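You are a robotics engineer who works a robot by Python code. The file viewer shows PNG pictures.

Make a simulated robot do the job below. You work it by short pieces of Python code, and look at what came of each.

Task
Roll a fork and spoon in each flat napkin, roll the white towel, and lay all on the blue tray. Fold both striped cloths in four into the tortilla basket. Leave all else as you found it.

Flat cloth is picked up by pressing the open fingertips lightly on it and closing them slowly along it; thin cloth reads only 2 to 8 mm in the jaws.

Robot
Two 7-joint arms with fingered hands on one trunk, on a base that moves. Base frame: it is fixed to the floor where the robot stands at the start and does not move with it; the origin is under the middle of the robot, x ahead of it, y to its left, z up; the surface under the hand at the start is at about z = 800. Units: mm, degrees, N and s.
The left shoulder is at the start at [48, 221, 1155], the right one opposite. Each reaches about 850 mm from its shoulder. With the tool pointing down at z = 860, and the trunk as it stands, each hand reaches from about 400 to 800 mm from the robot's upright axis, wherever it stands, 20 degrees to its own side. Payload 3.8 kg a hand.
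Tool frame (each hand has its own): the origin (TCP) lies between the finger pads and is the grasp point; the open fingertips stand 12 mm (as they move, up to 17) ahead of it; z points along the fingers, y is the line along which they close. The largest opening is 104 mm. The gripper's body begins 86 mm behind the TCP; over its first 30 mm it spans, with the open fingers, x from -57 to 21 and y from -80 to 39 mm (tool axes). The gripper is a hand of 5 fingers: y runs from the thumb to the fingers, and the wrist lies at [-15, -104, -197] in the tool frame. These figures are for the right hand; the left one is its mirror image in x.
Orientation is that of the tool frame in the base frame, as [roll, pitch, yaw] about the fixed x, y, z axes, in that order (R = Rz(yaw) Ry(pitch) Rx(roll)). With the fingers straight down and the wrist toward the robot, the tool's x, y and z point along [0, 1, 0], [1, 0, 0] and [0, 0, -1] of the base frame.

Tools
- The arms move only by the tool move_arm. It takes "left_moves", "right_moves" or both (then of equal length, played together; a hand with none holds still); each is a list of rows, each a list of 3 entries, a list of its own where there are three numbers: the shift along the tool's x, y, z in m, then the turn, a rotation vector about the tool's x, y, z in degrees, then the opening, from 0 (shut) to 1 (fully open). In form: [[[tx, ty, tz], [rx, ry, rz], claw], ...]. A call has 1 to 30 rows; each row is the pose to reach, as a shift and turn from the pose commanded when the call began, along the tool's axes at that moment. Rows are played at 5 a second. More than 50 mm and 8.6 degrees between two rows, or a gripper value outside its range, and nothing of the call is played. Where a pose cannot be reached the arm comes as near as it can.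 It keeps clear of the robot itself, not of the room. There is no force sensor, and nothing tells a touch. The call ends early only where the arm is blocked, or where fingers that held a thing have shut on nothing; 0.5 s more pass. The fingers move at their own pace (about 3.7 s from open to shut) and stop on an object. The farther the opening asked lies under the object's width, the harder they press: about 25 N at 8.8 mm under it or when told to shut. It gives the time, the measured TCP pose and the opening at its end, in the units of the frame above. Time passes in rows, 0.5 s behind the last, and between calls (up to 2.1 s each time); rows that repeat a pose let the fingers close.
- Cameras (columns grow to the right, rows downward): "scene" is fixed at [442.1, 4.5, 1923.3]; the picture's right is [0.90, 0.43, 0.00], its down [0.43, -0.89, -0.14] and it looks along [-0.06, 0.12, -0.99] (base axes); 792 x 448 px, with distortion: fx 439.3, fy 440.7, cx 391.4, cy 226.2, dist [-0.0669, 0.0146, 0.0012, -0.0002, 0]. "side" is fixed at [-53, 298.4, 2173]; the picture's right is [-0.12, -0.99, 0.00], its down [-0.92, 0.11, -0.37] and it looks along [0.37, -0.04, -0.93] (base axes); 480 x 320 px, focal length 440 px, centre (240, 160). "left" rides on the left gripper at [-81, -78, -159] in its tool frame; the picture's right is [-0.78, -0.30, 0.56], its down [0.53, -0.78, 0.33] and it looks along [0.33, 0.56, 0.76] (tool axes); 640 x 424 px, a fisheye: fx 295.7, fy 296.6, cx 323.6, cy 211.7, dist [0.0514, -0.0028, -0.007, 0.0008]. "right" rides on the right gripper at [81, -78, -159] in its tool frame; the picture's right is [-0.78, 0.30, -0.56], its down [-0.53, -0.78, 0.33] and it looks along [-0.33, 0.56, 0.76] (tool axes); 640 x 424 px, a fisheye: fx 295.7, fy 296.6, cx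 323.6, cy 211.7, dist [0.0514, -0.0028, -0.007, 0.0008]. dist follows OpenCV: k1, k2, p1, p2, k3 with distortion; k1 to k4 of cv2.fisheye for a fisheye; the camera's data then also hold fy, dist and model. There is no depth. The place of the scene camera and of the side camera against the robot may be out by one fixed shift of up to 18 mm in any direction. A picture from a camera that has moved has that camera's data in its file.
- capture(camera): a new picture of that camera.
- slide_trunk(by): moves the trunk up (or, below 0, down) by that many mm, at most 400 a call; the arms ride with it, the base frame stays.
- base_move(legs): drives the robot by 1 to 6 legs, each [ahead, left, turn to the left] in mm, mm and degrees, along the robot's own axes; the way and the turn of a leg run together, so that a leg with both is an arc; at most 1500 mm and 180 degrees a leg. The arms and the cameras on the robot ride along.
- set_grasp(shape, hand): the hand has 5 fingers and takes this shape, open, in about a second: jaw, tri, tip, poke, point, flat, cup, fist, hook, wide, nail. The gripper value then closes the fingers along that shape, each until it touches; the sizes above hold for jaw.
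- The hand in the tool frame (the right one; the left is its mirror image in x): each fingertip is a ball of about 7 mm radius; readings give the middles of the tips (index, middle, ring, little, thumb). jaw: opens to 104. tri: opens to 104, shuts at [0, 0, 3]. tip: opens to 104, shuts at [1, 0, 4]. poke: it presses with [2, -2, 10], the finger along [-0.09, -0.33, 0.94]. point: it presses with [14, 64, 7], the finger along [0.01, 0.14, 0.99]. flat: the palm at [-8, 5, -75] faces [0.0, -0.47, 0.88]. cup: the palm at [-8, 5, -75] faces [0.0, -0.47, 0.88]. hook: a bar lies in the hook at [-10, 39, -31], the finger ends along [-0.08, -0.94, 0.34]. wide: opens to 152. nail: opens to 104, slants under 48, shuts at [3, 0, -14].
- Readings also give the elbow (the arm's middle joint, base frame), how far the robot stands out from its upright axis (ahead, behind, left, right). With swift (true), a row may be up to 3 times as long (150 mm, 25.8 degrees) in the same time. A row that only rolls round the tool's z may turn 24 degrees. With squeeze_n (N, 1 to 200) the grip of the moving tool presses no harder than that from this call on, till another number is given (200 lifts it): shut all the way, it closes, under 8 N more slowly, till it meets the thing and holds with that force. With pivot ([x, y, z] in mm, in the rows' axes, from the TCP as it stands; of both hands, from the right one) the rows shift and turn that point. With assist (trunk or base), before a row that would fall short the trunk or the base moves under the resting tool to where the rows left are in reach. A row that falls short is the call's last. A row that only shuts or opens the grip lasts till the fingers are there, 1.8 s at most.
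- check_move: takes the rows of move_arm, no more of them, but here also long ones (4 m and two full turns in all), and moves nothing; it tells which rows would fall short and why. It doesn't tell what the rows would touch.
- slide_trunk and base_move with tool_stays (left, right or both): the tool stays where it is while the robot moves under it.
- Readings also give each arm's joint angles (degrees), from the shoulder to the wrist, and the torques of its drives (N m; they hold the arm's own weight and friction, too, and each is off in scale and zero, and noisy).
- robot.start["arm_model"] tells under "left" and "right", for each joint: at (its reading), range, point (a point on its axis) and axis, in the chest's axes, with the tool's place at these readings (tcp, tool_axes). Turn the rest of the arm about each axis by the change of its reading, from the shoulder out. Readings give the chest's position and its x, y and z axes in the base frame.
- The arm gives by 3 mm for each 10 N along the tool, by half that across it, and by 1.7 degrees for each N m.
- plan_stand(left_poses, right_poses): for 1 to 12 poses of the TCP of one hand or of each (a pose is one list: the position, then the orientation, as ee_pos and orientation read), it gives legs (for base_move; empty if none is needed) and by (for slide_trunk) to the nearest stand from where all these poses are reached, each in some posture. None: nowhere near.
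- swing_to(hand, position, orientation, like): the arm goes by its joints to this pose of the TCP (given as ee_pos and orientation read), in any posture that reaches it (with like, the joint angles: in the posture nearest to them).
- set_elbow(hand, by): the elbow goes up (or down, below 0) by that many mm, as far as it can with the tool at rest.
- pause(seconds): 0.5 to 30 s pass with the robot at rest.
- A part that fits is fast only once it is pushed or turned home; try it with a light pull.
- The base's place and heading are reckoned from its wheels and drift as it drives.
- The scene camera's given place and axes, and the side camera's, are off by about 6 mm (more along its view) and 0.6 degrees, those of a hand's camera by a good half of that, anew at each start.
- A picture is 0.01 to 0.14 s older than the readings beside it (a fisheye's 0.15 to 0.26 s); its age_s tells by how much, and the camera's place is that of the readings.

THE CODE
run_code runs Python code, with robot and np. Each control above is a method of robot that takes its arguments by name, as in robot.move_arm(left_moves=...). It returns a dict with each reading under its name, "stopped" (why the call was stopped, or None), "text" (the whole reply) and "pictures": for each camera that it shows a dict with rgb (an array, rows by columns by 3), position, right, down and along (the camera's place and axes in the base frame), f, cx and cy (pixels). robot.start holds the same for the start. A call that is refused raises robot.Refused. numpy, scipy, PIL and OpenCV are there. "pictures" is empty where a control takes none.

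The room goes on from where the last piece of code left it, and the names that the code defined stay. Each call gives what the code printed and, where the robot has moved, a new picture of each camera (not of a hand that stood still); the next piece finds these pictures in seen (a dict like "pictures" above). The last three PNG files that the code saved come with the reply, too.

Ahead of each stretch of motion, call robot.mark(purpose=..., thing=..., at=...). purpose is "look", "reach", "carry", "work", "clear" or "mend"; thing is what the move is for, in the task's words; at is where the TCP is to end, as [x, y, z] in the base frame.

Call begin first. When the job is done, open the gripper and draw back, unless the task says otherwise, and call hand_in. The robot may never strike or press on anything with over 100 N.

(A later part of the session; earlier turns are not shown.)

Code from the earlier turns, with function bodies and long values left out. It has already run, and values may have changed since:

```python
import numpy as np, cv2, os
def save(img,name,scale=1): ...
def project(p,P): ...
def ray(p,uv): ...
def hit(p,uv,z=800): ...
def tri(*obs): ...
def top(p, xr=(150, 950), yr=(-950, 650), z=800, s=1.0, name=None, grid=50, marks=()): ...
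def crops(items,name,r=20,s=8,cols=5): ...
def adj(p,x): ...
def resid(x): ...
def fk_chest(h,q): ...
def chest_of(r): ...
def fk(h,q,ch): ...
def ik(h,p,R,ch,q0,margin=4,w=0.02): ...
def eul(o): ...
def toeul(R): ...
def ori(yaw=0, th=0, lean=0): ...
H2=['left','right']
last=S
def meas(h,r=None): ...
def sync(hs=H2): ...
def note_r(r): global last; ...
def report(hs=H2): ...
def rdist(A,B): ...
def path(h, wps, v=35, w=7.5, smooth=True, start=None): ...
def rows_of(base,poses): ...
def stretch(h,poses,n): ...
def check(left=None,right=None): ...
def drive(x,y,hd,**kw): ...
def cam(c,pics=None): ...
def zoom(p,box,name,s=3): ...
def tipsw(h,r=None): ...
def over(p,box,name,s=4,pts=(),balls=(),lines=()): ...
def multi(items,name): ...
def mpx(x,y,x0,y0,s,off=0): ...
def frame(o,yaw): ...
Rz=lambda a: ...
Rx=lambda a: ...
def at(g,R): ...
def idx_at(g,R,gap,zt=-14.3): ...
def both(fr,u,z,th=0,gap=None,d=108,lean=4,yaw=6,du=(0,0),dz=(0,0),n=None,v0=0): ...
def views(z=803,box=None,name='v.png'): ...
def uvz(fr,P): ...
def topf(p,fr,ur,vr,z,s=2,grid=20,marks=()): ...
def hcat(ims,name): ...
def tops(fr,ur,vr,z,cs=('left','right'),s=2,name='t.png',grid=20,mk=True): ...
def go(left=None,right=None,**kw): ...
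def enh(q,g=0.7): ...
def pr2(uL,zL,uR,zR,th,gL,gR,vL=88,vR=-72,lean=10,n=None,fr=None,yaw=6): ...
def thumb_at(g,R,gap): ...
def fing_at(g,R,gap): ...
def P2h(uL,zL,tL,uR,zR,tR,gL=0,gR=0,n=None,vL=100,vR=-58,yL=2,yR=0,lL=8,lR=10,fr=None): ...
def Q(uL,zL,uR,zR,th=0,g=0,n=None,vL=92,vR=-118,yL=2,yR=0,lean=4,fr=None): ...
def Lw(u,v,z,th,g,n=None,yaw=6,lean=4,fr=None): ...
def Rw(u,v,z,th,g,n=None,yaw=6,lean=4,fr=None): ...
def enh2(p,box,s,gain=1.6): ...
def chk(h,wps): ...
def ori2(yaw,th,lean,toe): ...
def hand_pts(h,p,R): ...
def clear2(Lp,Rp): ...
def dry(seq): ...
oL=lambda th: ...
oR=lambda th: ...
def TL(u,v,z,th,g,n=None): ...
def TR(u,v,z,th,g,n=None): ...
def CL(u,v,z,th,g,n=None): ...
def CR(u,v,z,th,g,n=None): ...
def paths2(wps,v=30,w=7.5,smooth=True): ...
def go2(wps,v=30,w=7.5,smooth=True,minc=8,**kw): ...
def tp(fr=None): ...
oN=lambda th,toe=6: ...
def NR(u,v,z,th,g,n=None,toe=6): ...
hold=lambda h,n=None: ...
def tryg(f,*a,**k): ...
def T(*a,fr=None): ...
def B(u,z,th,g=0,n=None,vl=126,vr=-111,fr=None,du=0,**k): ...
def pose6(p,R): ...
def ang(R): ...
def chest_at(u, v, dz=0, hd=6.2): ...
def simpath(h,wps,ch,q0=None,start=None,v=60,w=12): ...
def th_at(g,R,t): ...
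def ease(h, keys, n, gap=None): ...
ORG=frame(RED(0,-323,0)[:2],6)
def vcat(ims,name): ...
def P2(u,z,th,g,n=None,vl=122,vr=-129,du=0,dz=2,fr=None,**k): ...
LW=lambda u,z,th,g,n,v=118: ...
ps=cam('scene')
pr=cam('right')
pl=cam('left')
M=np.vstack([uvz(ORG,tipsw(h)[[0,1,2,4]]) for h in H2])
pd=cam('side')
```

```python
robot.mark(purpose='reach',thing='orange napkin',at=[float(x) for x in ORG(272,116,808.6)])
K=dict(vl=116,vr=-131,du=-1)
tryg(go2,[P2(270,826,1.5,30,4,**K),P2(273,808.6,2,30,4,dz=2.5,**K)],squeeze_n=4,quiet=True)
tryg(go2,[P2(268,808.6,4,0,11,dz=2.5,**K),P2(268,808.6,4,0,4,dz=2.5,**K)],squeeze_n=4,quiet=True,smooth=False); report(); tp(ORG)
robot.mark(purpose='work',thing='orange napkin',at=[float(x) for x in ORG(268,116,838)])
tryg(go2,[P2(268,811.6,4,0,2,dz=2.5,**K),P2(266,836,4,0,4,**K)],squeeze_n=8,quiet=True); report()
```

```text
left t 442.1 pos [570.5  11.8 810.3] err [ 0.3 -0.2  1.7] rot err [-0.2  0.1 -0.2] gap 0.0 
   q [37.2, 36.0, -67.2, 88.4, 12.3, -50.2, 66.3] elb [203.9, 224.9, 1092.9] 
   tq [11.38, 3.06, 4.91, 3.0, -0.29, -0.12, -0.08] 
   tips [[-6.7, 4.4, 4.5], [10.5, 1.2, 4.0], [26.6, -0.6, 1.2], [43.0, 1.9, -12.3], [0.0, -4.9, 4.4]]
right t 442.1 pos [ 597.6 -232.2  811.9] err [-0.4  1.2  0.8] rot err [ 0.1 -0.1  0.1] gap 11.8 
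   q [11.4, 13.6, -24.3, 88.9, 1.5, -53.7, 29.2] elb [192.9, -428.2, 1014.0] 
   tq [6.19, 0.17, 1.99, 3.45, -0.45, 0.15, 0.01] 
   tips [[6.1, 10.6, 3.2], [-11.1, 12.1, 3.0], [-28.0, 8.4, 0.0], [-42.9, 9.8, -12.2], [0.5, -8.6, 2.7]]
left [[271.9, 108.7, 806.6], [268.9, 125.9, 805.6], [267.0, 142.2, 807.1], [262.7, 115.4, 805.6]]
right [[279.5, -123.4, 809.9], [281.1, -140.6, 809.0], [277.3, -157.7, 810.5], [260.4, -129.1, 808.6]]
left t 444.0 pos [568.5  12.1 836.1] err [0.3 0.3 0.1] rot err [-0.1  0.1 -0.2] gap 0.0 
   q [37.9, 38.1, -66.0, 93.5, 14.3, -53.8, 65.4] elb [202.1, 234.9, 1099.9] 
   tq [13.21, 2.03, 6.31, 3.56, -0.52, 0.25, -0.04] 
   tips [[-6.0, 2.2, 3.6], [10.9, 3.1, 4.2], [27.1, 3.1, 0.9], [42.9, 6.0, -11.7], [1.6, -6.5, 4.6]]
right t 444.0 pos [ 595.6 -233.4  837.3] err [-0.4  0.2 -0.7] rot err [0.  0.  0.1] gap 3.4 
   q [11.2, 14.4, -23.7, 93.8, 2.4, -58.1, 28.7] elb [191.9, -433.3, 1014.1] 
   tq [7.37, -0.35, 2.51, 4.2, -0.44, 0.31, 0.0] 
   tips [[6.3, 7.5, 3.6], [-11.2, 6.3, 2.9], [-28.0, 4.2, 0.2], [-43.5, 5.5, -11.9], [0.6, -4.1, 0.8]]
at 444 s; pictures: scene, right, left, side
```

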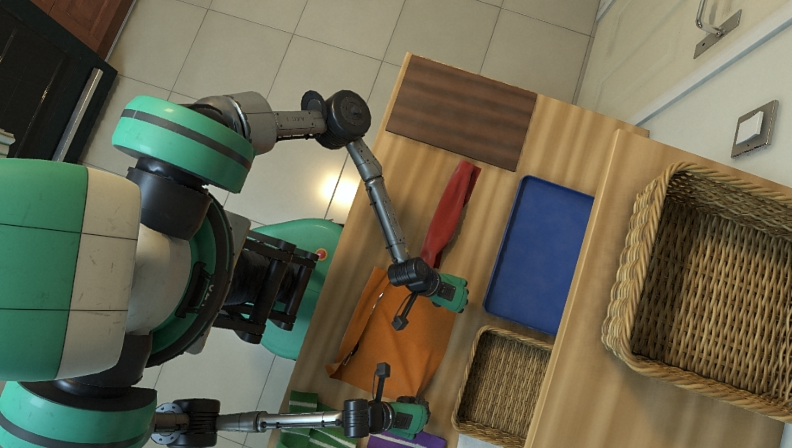

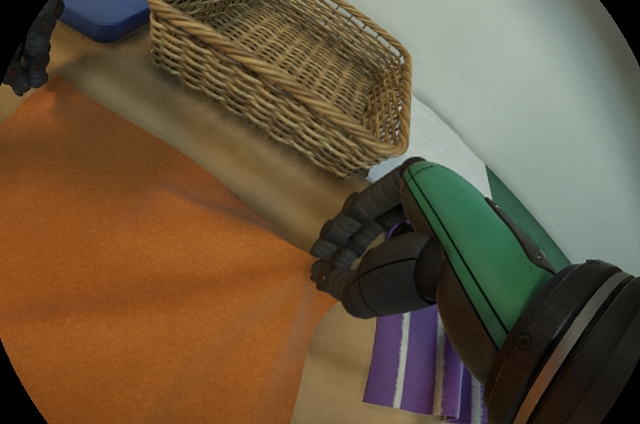

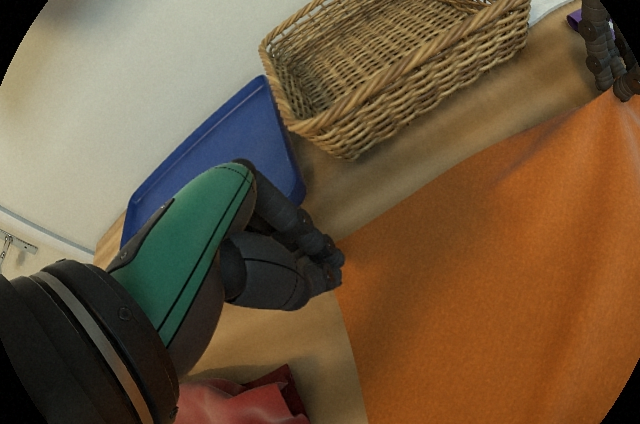

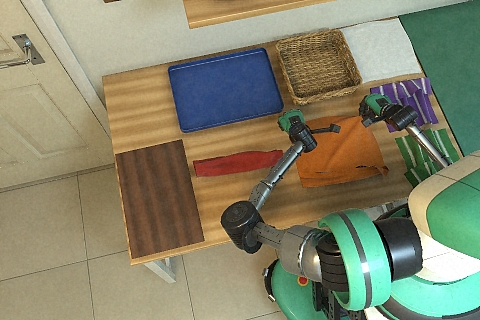

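```python
ps=cam('scene'); pr=cam('right'); pl=cam('left'); pd=cam('side')
M=np.vstack([uvz(ORG,tipsw(h)[[0,1,2,4]]) for h in H2])
hcat([topf(pl,ORG,(180,340),(-60,180),800,3.2,10,M),topf(pr,ORG,(180,340),(-60,180),802,3.2,10,M)],'t.png')
hcat([topf(ps,ORG,(0,330),(-180,180),808,2.2,20),topf(pd,ORG,(0,330),(-180,180),808,2.2,20)],'t2.png')
```

```text
at 446 s; pictures: t.png, t2.png
```

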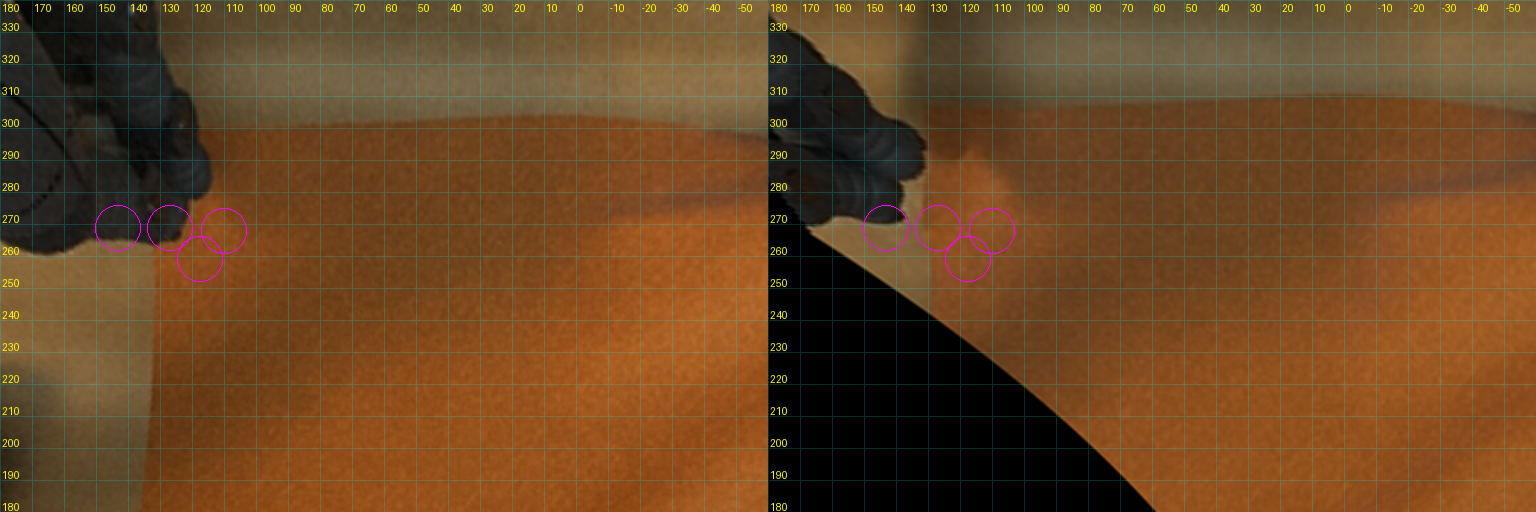

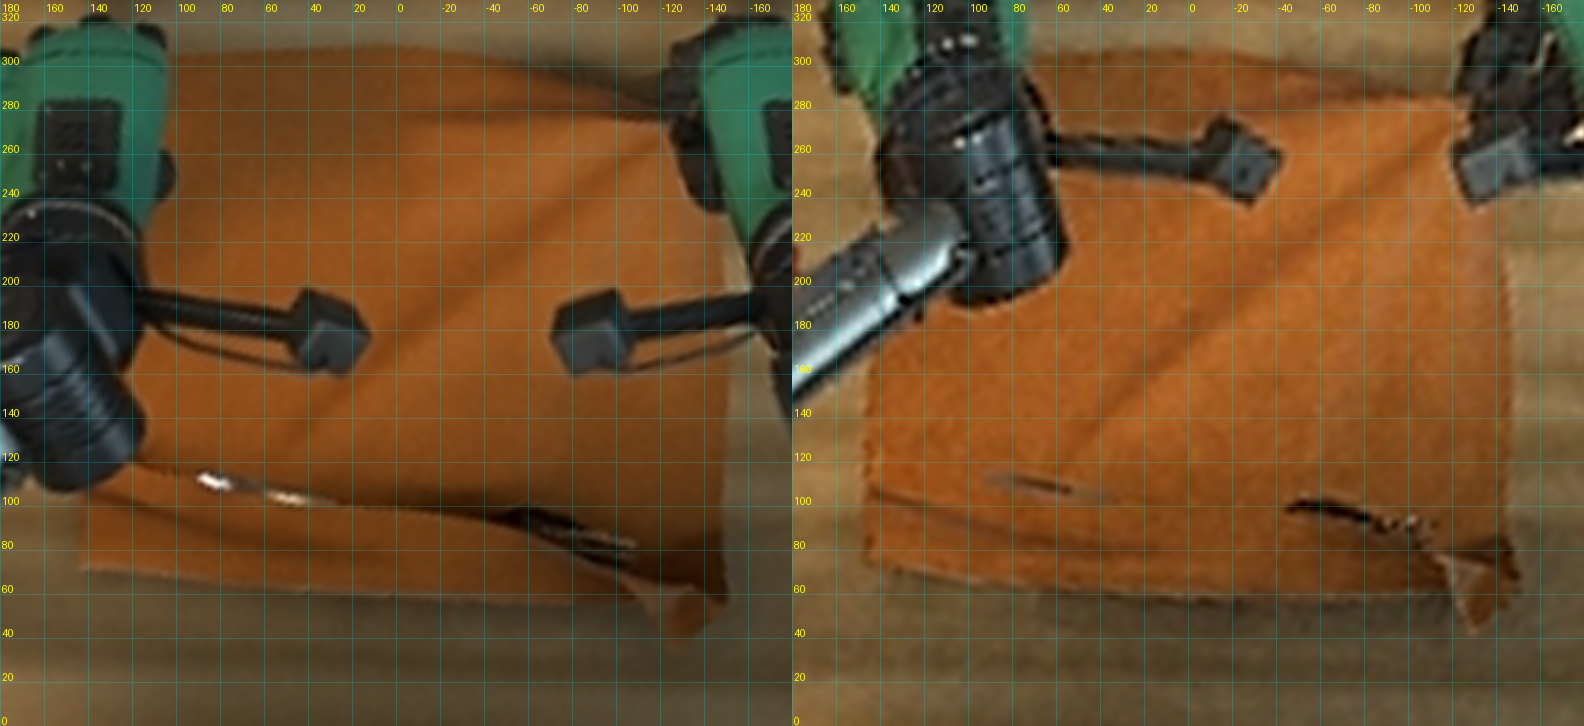

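```python
robot.mark(purpose='mend',thing='orange napkin',at=[float(x) for x in ORG(271,109,808.8)])
LW=lambda u,z,th,g,n,v=109,lean=1.5: Lw(u,v,z,th,g,n,fr=ORG,lean=lean)
L=path('left',[LW(270,824,0.5,30,5),LW(271,808.8,0.3,30,3),LW(266,808.8,2.5,0,11),LW(266,808.8,3,0,3)],smooth=False)
tryg(go,L,None,squeeze_n=4,quiet=True); report(['left']); tp(ORG)
if last['left_finger_gap']>2:
    L=path('left',[LW(266,811.8,3,0,2),LW(266,836,4,0,4,lean=4)])
    tryg(go,L,None,squeeze_n=8,quiet=True); report()
```

```text
left t 451.0 pos [570.1   4.6 810. ] err [ 0.2 -0.4  1.2] rot err [-0.1 -0.2  0.1] gap 0.0 
   q [38.5, 34.0, -68.6, 87.9, 11.4, -54.1, 66.5] elb [211.8, 216.9, 1091.9] 
   tq [11.65, 2.16, 5.43, 3.18, -0.6, 0.14, -0.04] 
   tips [[-6.6, 2.3, 4.1], [10.6, 1.3, 4.5], [26.8, -0.2, -0.1], [42.7, 1.2, -11.4], [0.4, -5.2, 4.1]]
left [[268.7, 101.9, 806.2], [267.7, 119.1, 805.3], [265.9, 135.4, 809.3], [261.2, 108.9, 805.6]]
right [[274.4, -123.8, 835.7], [273.2, -141.3, 835.1], [271.1, -158.3, 836.4], [262.6, -129.7, 837.3]]
at 451 s; pictures: scene, left, side
```

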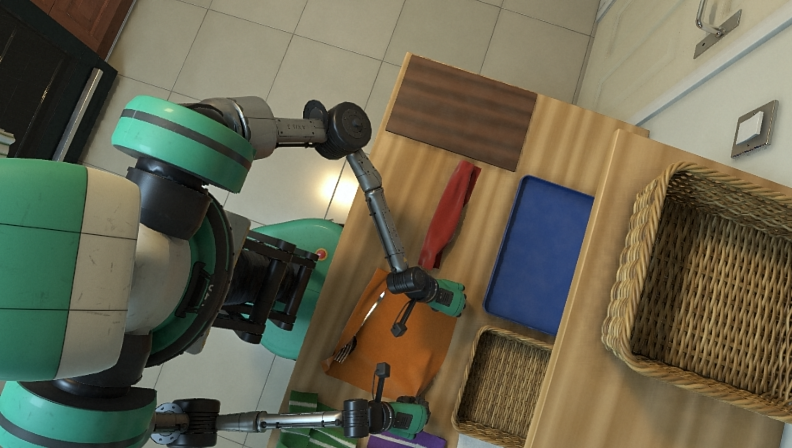

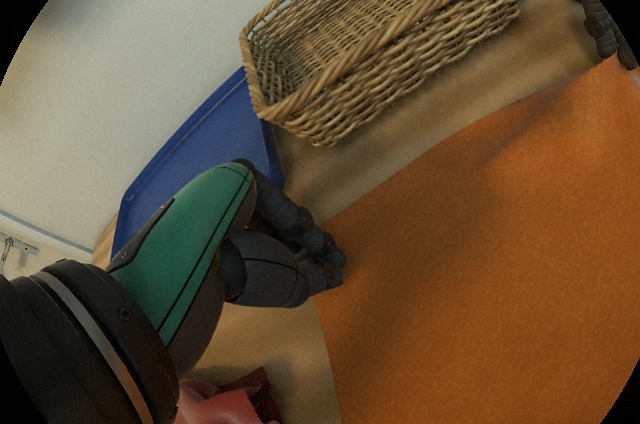

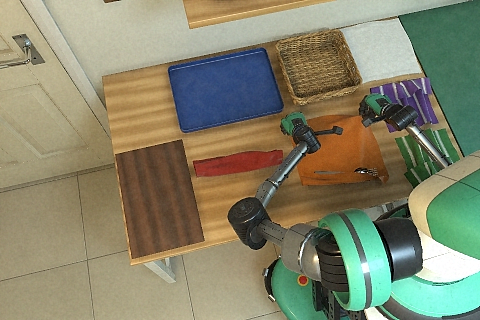

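```python
ps=cam('scene'); pr=cam('right'); pl=cam('left'); pd=cam('side')
M=np.vstack([uvz(ORG,tipsw(h)[[0,1,2,4]]) for h in H2])
hcat([topf(pl,ORG,(180,340),(-160,180),800,2.4,10,M),topf(pr,ORG,(180,340),(-160,180),802,2.4,10,M)],'t.png')
hcat([topf(ps,ORG,(-20,330),(-180,180),808,2.2,20),topf(pd,ORG,(-20,330),(-180,180),808,2.2,20)],'t2.png')
hcat([enh2(pl,(230,130,480,380),3),enh2(pr,(100,100,400,380),2.7)],'e.png')
```

```text
at 451 s; pictures: t.png, t2.png, e.png
```

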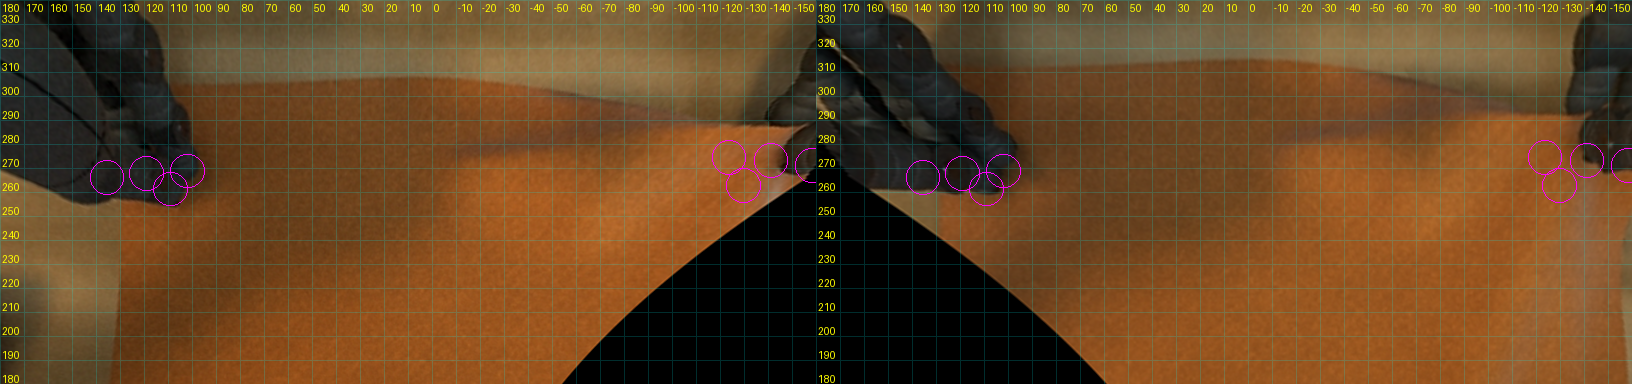

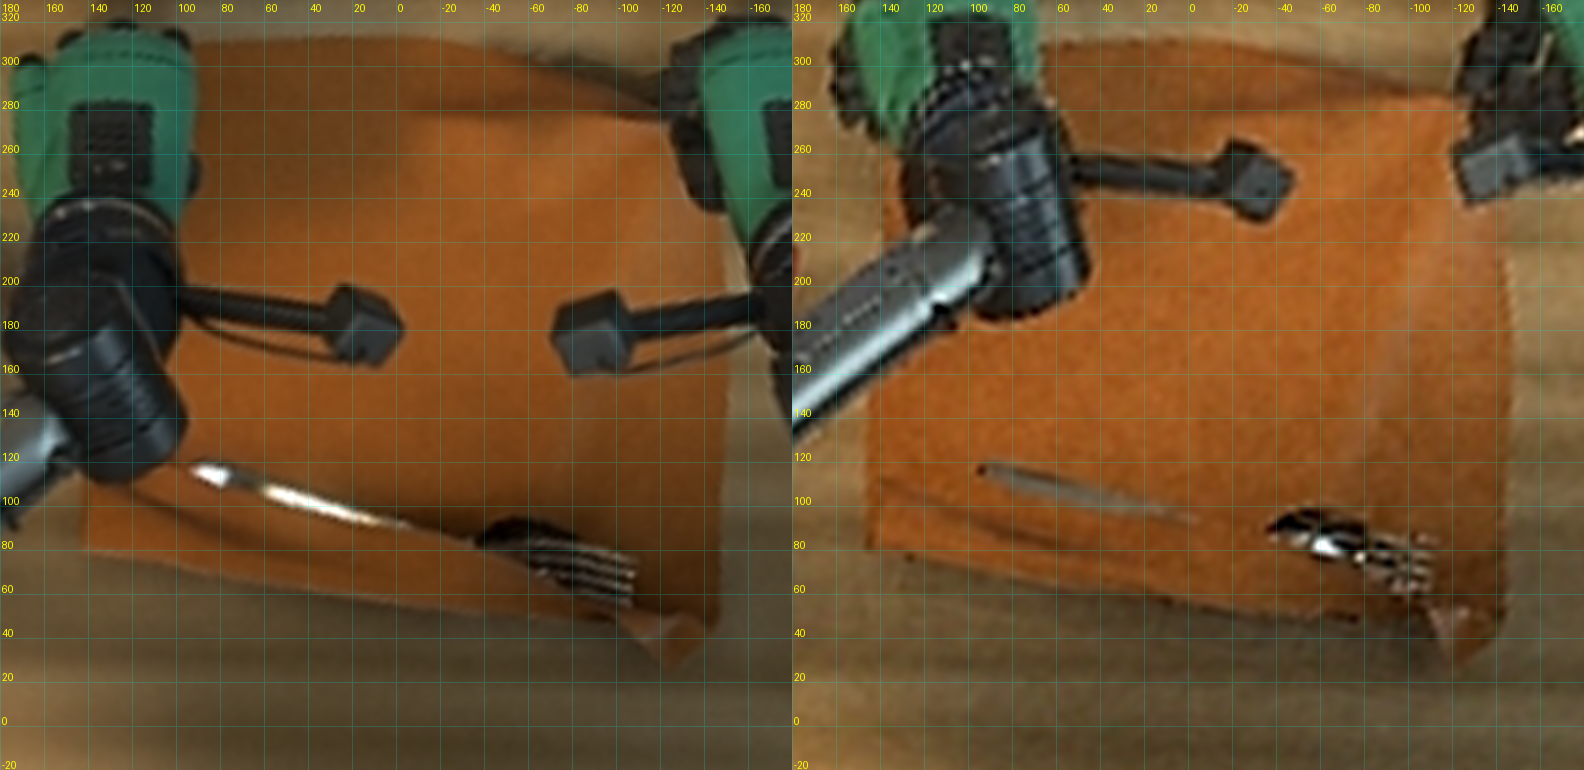

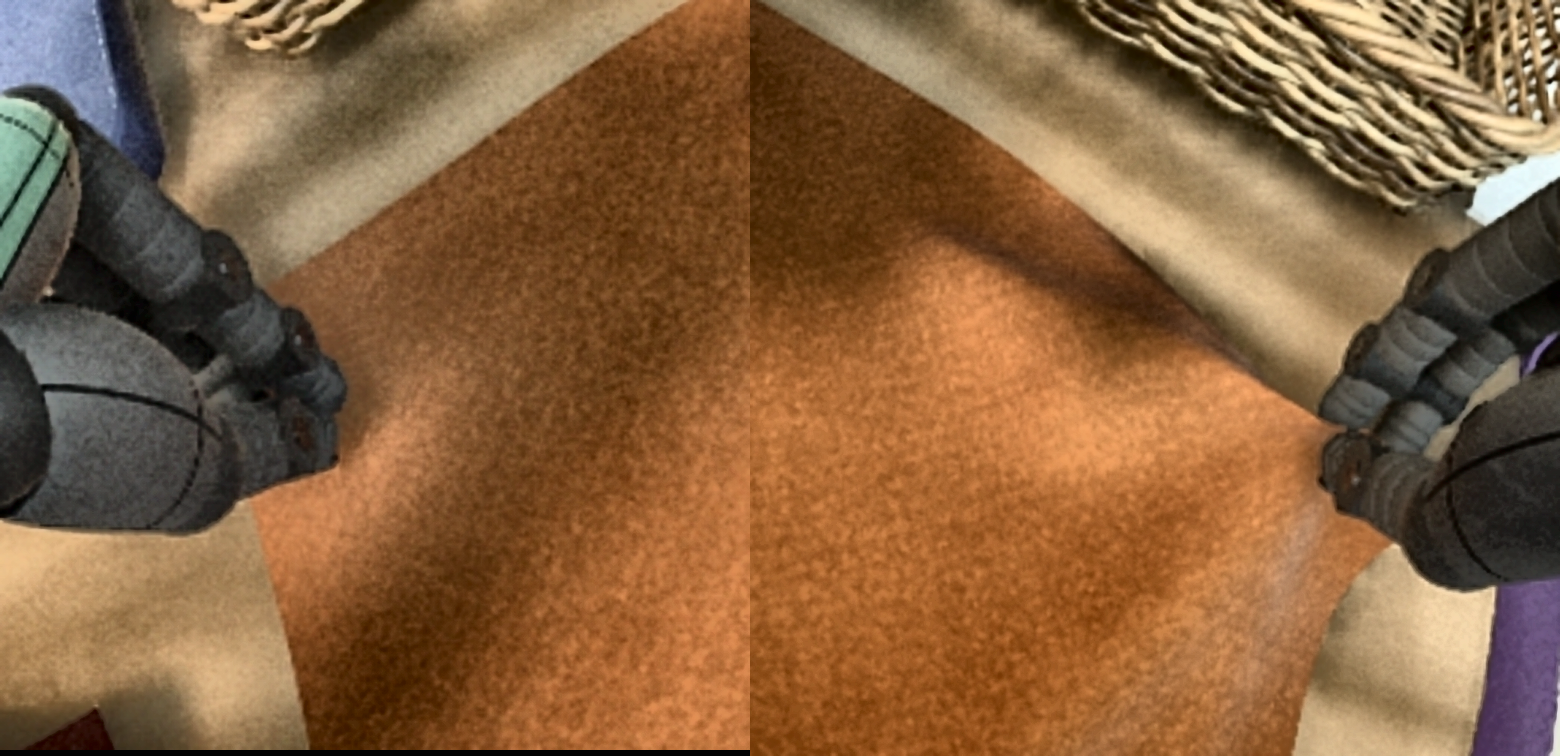

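```python
robot.mark(purpose='mend',thing='orange napkin',at=[float(x) for x in ORG(262,109,808.8)])
LW=lambda u,z,th,g,n,v=108,lean=1.5: Lw(u,v,z,th,g,n,fr=ORG,lean=lean)
L=path('left',[LW(266,816,2,0,2),LW(270,817,-0.8,46,8),LW(270,808.8,-0.8,46,3)],smooth=False)
tryg(go,L,None,squeeze_n=4,quiet=True); report(['left']); tp(ORG)
L=path('left',[LW(261,808.8,-0.6,22,9),LW(256,808.8,2.5,0,8),LW(256,808.8,3,0,3)],smooth=False)
tryg(go,L,None,squeeze_n=4,quiet=True); report(['left']); tp(ORG)
if last['left_finger_gap']>2:
    L=path('left',[LW(256,811.8,3,0,2),LW(256,826,4,0,3,lean=4)])
    tryg(go,L,None,squeeze_n=8,quiet=True); report()
```

```text
left t 453.9 pos [574.5   4.8 809.3] err [0.5 0.4 0.5] rot err [ 0.2 -0.2 -0. ] gap 44.5 
   q [40.5, 32.4, -68.2, 85.0, 17.5, -55.5, 62.0] elb [222.1, 210.9, 1095.0] 
   tq [12.21, 1.27, 5.49, 3.35, -0.46, 0.24, 0.06] 
   tips [[-7.0, 30.0, 4.4], [11.0, 31.0, 3.9], [27.9, 31.2, 0.3], [43.3, 32.7, -12.1], [0.1, -30.8, 3.1]]
left [[300.5, 101.2, 804.7], [301.5, 119.2, 804.8], [301.7, 136.2, 808.0], [239.7, 108.4, 806.5]]
right [[274.6, -123.9, 835.6], [273.4, -141.4, 835.0], [271.3, -158.4, 836.3], [262.8, -129.8, 837.2]]
left t 458.3 pos [559.8   3.2 809. ] err [-0.3  0.3  0.2] rot err [-0.1  0.2 -0.1] gap 4.6 
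   q [37.1, 34.9, -68.1, 90.0, 10.8, -54.9, 66.7] elb [204.8, 219.9, 1089.9] 
   tq [12.42, 1.63, 5.84, 3.86, -0.63, 0.27, -0.02] 
   tips [[-5.8, 7.9, 4.1], [10.9, 9.9, 3.9], [28.2, 5.1, -0.9], [41.5, 7.1, -11.9], [-1.2, -5.5, 2.1]]
left [[263.8, 102.4, 805.5], [265.9, 119.1, 805.3], [260.9, 136.5, 809.4], [250.4, 107.0, 806.7]]
right [[274.6, -123.9, 835.5], [273.4, -141.4, 834.9], [271.3, -158.4, 836.2], [262.8, -129.8, 837.1]]
left t 459.7 pos [560.    2.8 826.5] err [-0.1 -0.1  0.5] rot err [0.2 0.  0.1] gap 4.9 
   q [36.7, 37.0, -66.7, 93.5, 11.4, -54.6, 67.4] elb [200.3, 229.0, 1093.9] 
   tq [12.57, 2.67, 6.22, 3.97, -0.58, 0.37, -0.06] 
   tips [[-5.8, 9.0, 4.2], [11.7, 6.6, 3.1], [27.9, 3.9, -0.1], [42.0, 5.5, -11.9], [-1.0, -4.7, 0.4]]
right t 459.7 pos [ 595.7 -233.1  838.2] err [-0.3  0.5  0.2] rot err [ 0.  -0.1  0.1] gap 3.4 
   q [11.2, 14.4, -23.7, 93.9, 2.4, -58.2, 28.7] elb [192.9, -432.8, 1014.0] 
   tq [7.13, 0.15, 2.62, 4.48, -0.43, 0.27, 0.03] 
   tips [[6.3, 7.5, 3.6], [-11.2, 6.3, 2.9], [-28.0, 4.2, 0.2], [-43.5, 5.5, -11.9], [0.6, -4.1, 0.8]]
at 460 s; pictures: scene, left, side
```

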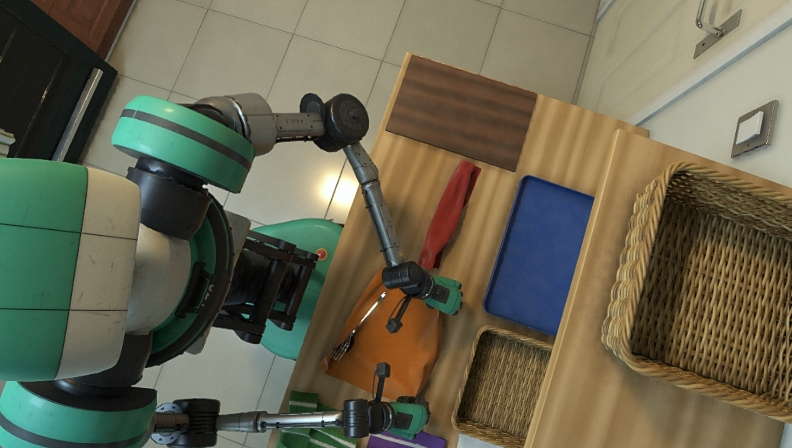

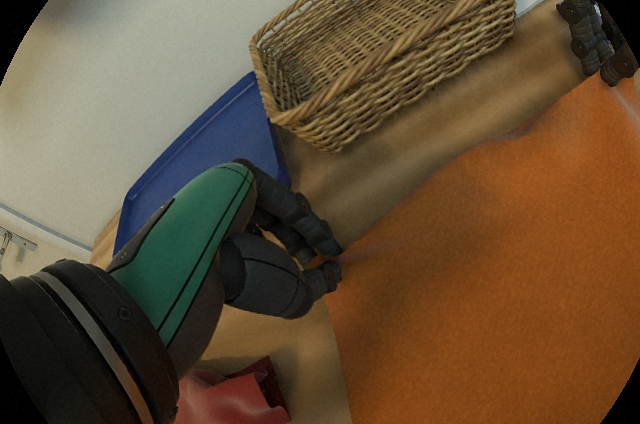

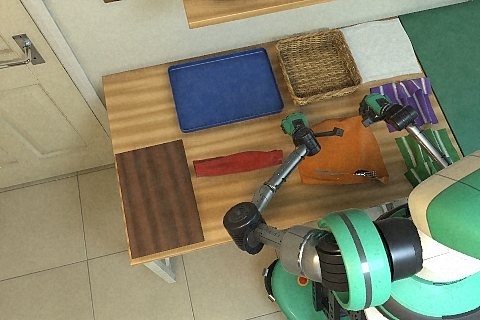

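```python
ps=cam('scene'); pd=cam('side')
hcat([topf(ps,ORG,(-30,200),(-180,180),810,2.2,20),topf(pd,ORG,(-30,200),(-180,180),810,2.2,20)],'t2.png')
hcat([enh2(ps,(310,260,410,390),6),enh2(pd,(290,150,400,200),8)],'e.png')
```

```text
at 460 s; pictures: t2.png, e.png
```

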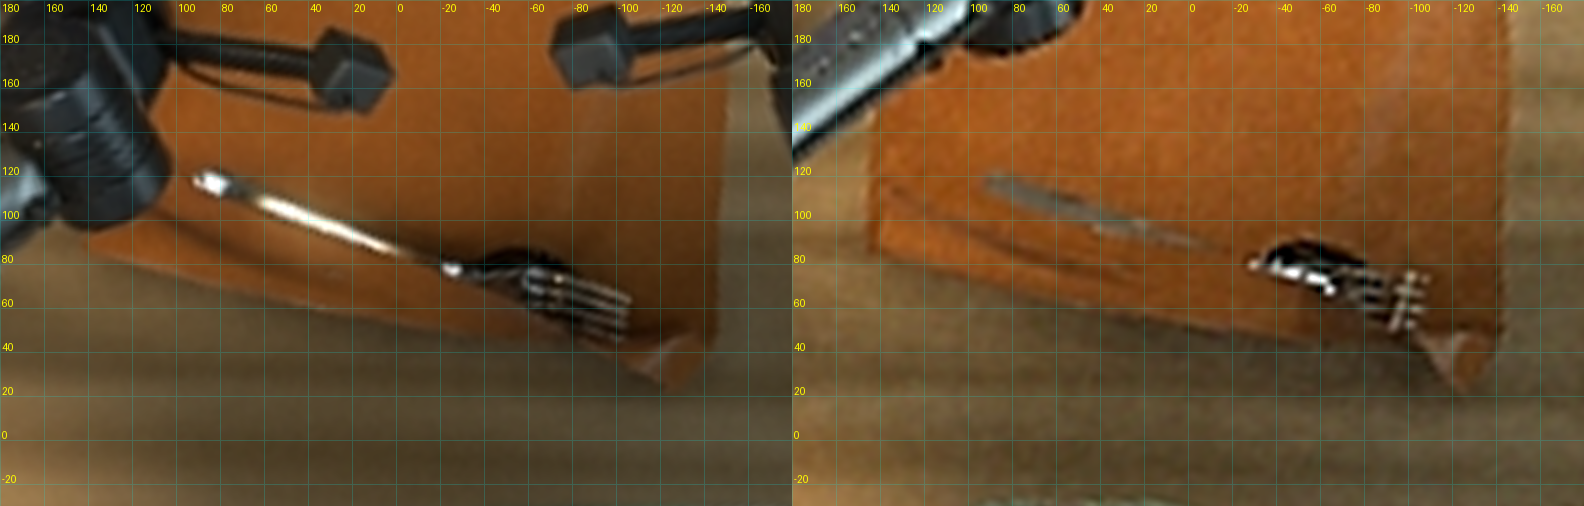

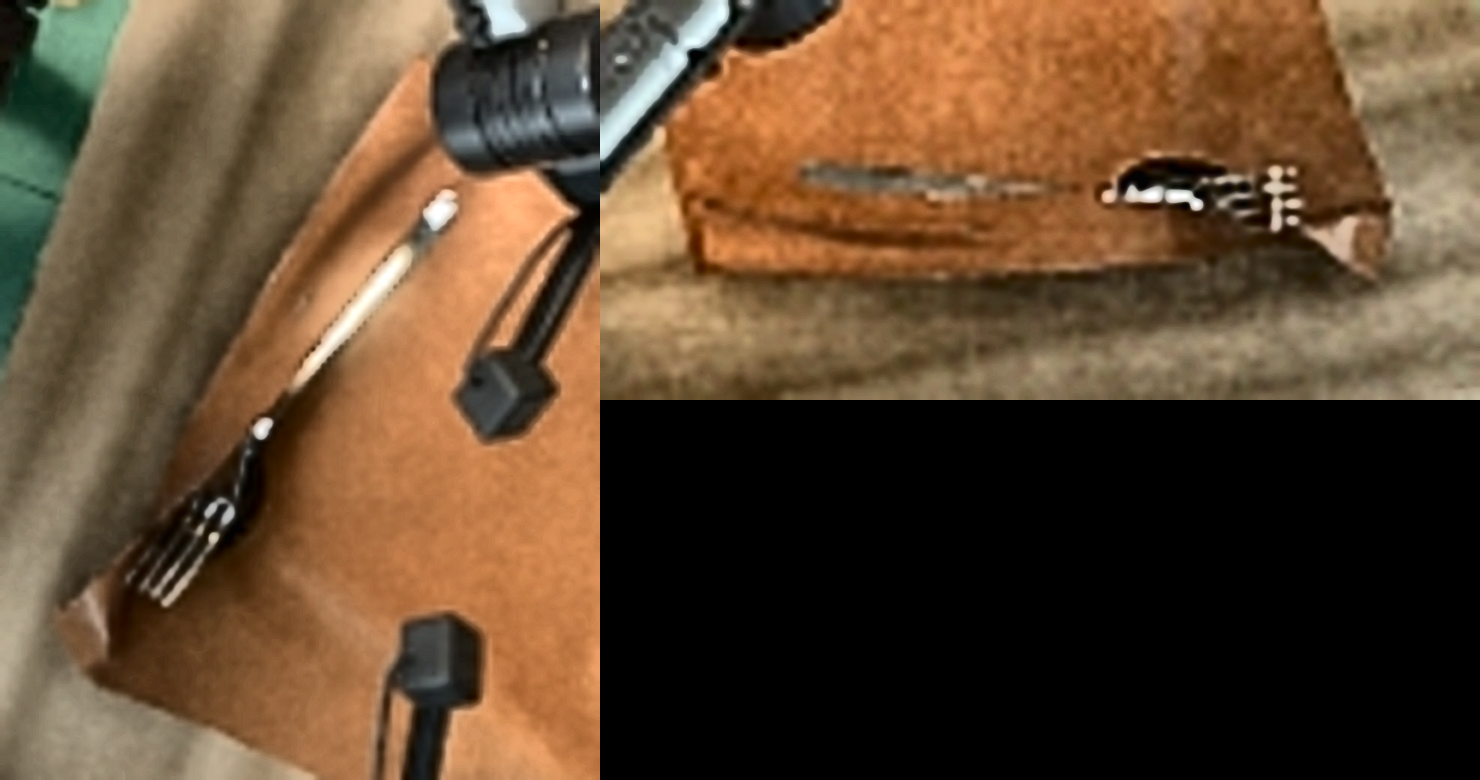

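```python
print('corner',T((ps,(320,361.7)),(pd,(387.3,185)),fr=ORG))
print('c2',T((ps,(310+95/6,260+680/6)),(pd,(290+(1390-600)/8,150+208/8)),fr=ORG))
print('tine far',T((ps,(310+167/6,260+603/6)),(pd,(290+(1295-600)/8,150+172/8)),fr=ORG))
print('spoon end',T((ps,(310+452/6,260+193/6)),(pd,(290+(800-600)/8,150+174/8)),fr=ORG))
print(uvz(ORG,ps['position']),uvz(ORG,pd['position']))
```

```text
corner (array([  22.3, -128.9,  799.9]), array([3.5, 3.5]))
c2 (array([  48.2, -146.1,  804.4]), array([0.3, 0.3]))
tine far (array([  66.4, -103.4,  825.6]), array([0.5, 0.5]))
spoon end (array([119.5,  89.7, 800.3]), array([1.5, 1.5]))
[ 133.37533414  112.11450651 1924.86824524] [-322.63025908  456.61941942 2178.98171924]
at 460 s; pictures: none, as the robot has not moved
```

```python
robot.mark(purpose='mend',thing='orange napkin',at=[float(x) for x in ORG(62,-132,850)])
RW=lambda u,z,th,g,n,v=-131,lean=4,yaw=6: Rw(u,v,z,th,g,n,fr=ORG,lean=lean,yaw=yaw)
L=path('left',[Lw(260,108,821,4,0,4,fr=ORG)])
Rr=path('right',[RW(283,830,4,0,2),RW(290,816,4,0,2)])
tryg(go,L,Rr,quiet=True)
Rr=path('right',[RW(289,816,4,22,4),RW(280,845,4,26,2),RW(170,868,3,30,4),RW(66,850,2,34,5,v=-132)])
tryg(go,None,Rr,quiet=True); report(); tp(ORG)
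ps=cam('scene'); pr=cam('right'); pl=cam('left'); pd=cam('side'); PRa=pr
M=np.vstack([uvz(ORG,tipsw(h)[[0,1,2,4]]) for h in H2])
hcat([topf(pr,ORG,(0,200),(-180,180),805,3.5,10,M)],'t.png')
hcat([enh2(pr,(100,100,400,380),3.5)],'e.png')
```

```text
left t 465.2 pos [563.5   3.7 820.9] err [-0.5  0.3 -0.1] rot err [0.3 0.  0.1] gap 4.9 
   q [36.7, 36.3, -66.7, 91.8, 11.3, -53.6, 67.1] elb [202.2, 227.0, 1092.9] 
   tq [12.69, 2.21, 5.99, 4.13, -0.64, 0.24, 0.02] 
   tips [[-5.8, 9.0, 4.2], [11.7, 6.6, 3.1], [27.9, 3.9, -0.1], [42.0, 5.5, -11.9], [-1.0, -4.7, 0.4]]
right t 465.2 pos [ 396.1 -255.3  850.2] err [-0.1  0.3  0.2] rot err [ 0.  -0.2  0. ] gap 33.1 
   q [-24.7, 24.2, -23.0, 130.1, -9.9, -61.6, 37.9] elb [29.0, -498.0, 1036.1] 
   tq [0.28, 1.51, 0.88, 4.47, -0.52, 0.16, -0.02] 
   tips [[5.4, 24.2, 4.3], [-10.2, 23.8, 3.0], [-27.7, 25.2, -0.3], [-43.1, 26.1, -12.4], [-1.0, -24.7, 3.2]]
left [[268.7, 102.4, 817.7], [266.3, 119.9, 817.5], [263.5, 136.3, 819.5], [254.8, 107.4, 820.2]]
right [[90.3, -126.0, 847.2], [89.9, -141.6, 847.4], [91.2, -159.3, 849.5], [41.4, -132.5, 846.0]]
at 465 s; pictures: scene, right, left, side, t.png, e.png
```

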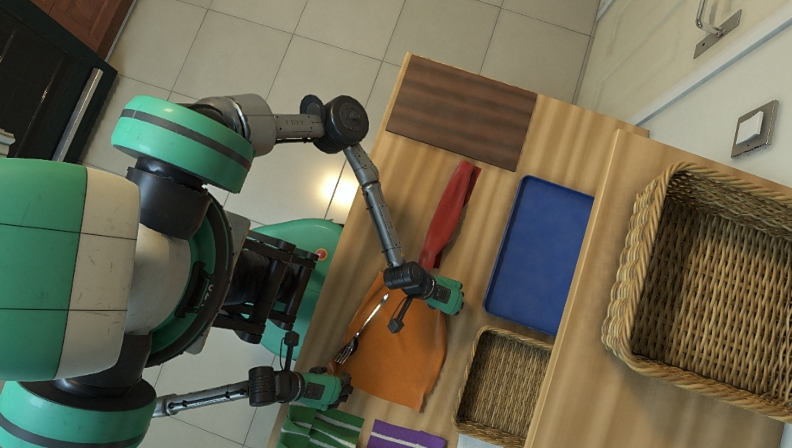

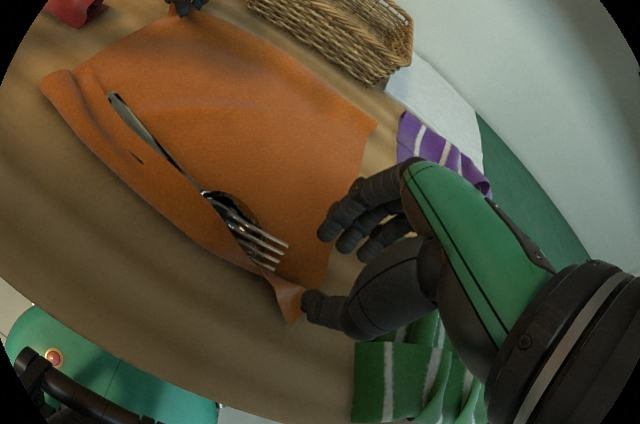

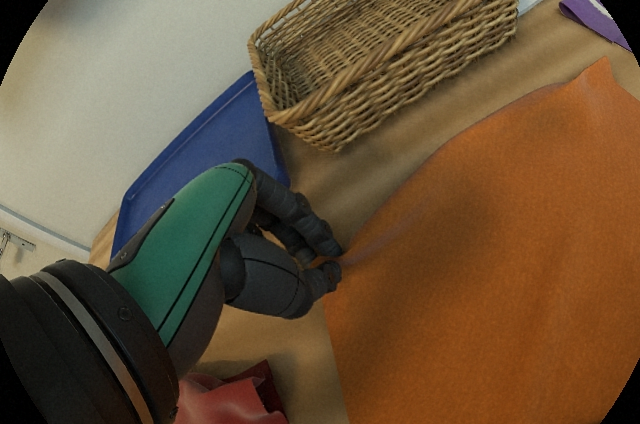

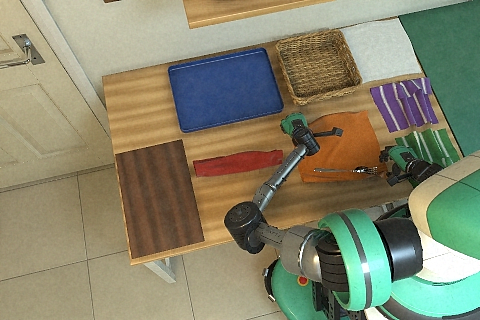

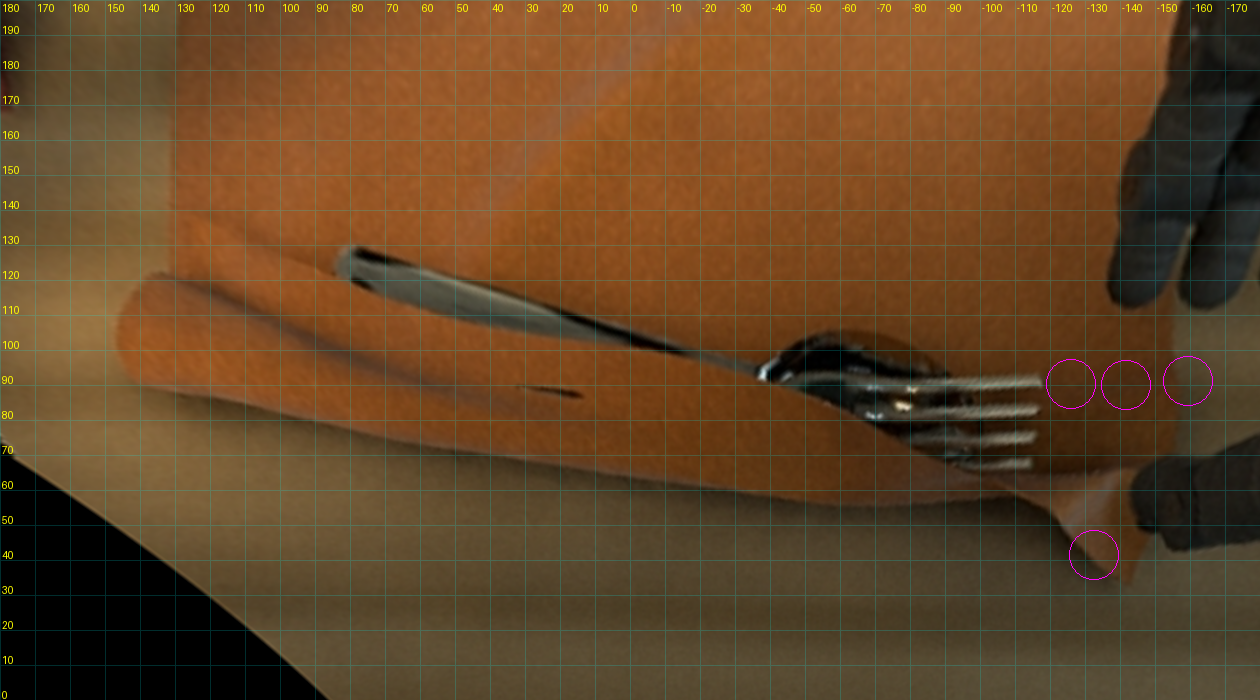

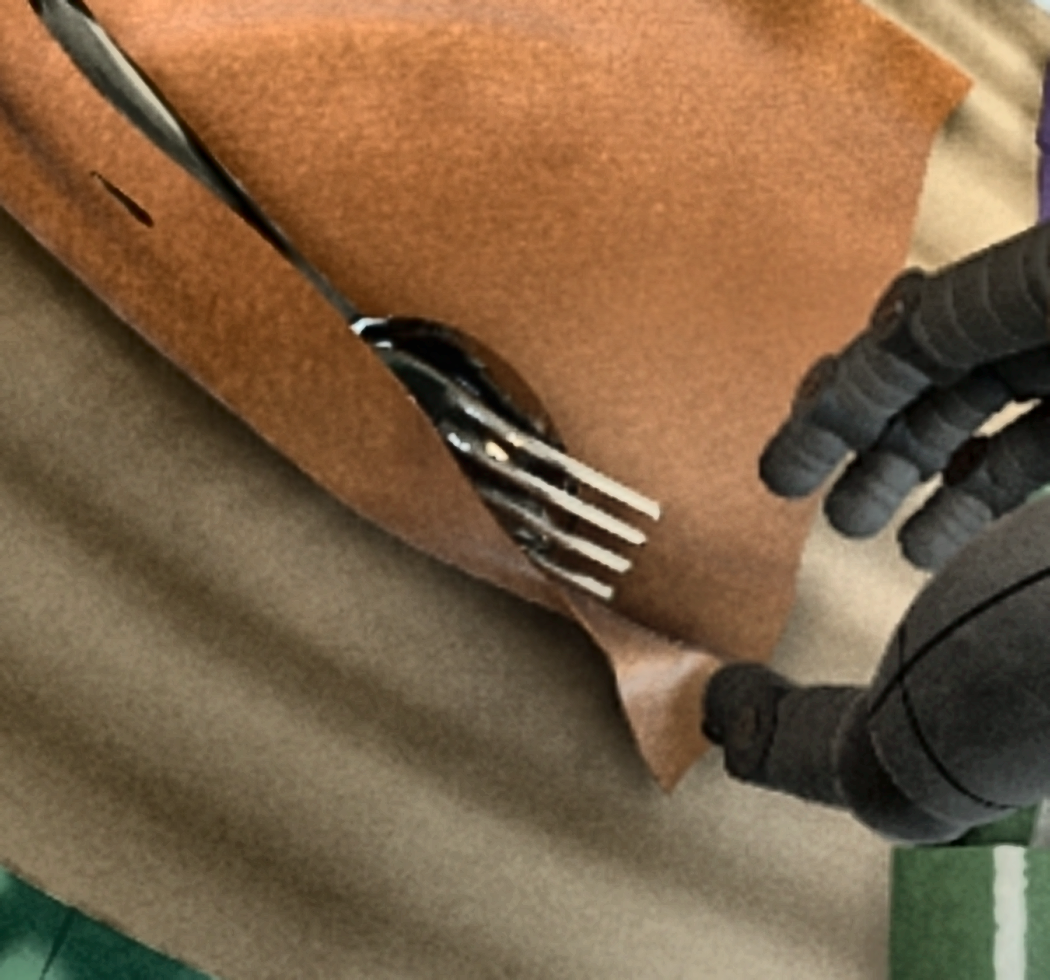

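```python
robot.mark(purpose='mend',thing='orange napkin',at=[float(x) for x in ORG(100,-137,822)])
RW=lambda u,z,th,g,n,v=-136,lean=4,yaw=6: Rw(u,v,z,th,g,n,fr=ORG,lean=lean,yaw=yaw)
Rr=path('right',[RW(55,836,2,34,2),RW(54,815.5,2,34,3),RW(61,815.5,2,0,9),RW(61,815.5,2,0,3)],smooth=False)
tryg(go,None,Rr,squeeze_n=5,quiet=True); report(['right'])
if last['right_finger_gap']>2:
    Rr=path('right',[RW(64,826,0,0,2),RW(80,836,-16,0,3,v=-137),RW(102,827,-36,0,4,v=-138)])
    tryg(go,None,Rr,squeeze_n=8,quiet=True); report(['right']); tp(ORG)
pr=cam('right'); M=np.vstack([uvz(ORG,tipsw(h)[[0,1,2,4]]) for h in H2])
hcat([topf(pr,ORG,(0,200),(-180,180),815,3.5,10,M)],'t.png')
hcat([enh2(pr,(100,100,400,380),3.5)],'e.png')
```

```text
right t 471.3 pos [ 391.8 -259.4  815.6] err [0.2 0.7 0.1] rot err [ 0.  -0.1  0.1] gap 5.3 
   q [-26.1, 23.9, -23.1, 124.7, -11.5, -55.4, 39.3] elb [21.8, -498.0, 1037.9] 
   tq [-0.05, 0.78, 0.83, 4.34, -0.52, 0.27, 0.02] 
   tips [[5.7, 8.7, 3.1], [-11.1, 6.9, 2.8], [-28.2, 4.3, 0.3], [-43.6, 6.3, -11.7], [-0.2, -6.2, 1.9]]
right t 473.6 pos [ 433.1 -257.5  826.6] err [ 0.5  0.3 -0.4] rot err [-0.1  0.2 -0.1] gap 3.0 
   q [8.1, 14.9, -21.4, 100.6, 19.1, -99.0, 26.7] elb [177.9, -438.0, 1011.8] 
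   tq [5.42, 0.6, 2.52, 4.09, -0.15, -0.15, -0.03] 
   tips [[5.6, 7.9, 4.1], [-11.8, 6.2, 3.0], [-27.8, 2.8, -0.1], [-42.9, 5.0, -12.2], [-0.3, -2.8, 1.3]]
left [[269.3, 102.3, 817.4], [266.9, 119.8, 817.2], [264.0, 136.2, 819.2], [255.4, 107.3, 819.9]]
right [[106.7, -131.9, 818.9], [105.2, -149.3, 819.9], [103.6, -165.5, 823.5], [99.5, -137.9, 827.2]]
at 474 s; pictures: scene, right, side, t.png, e.png
```

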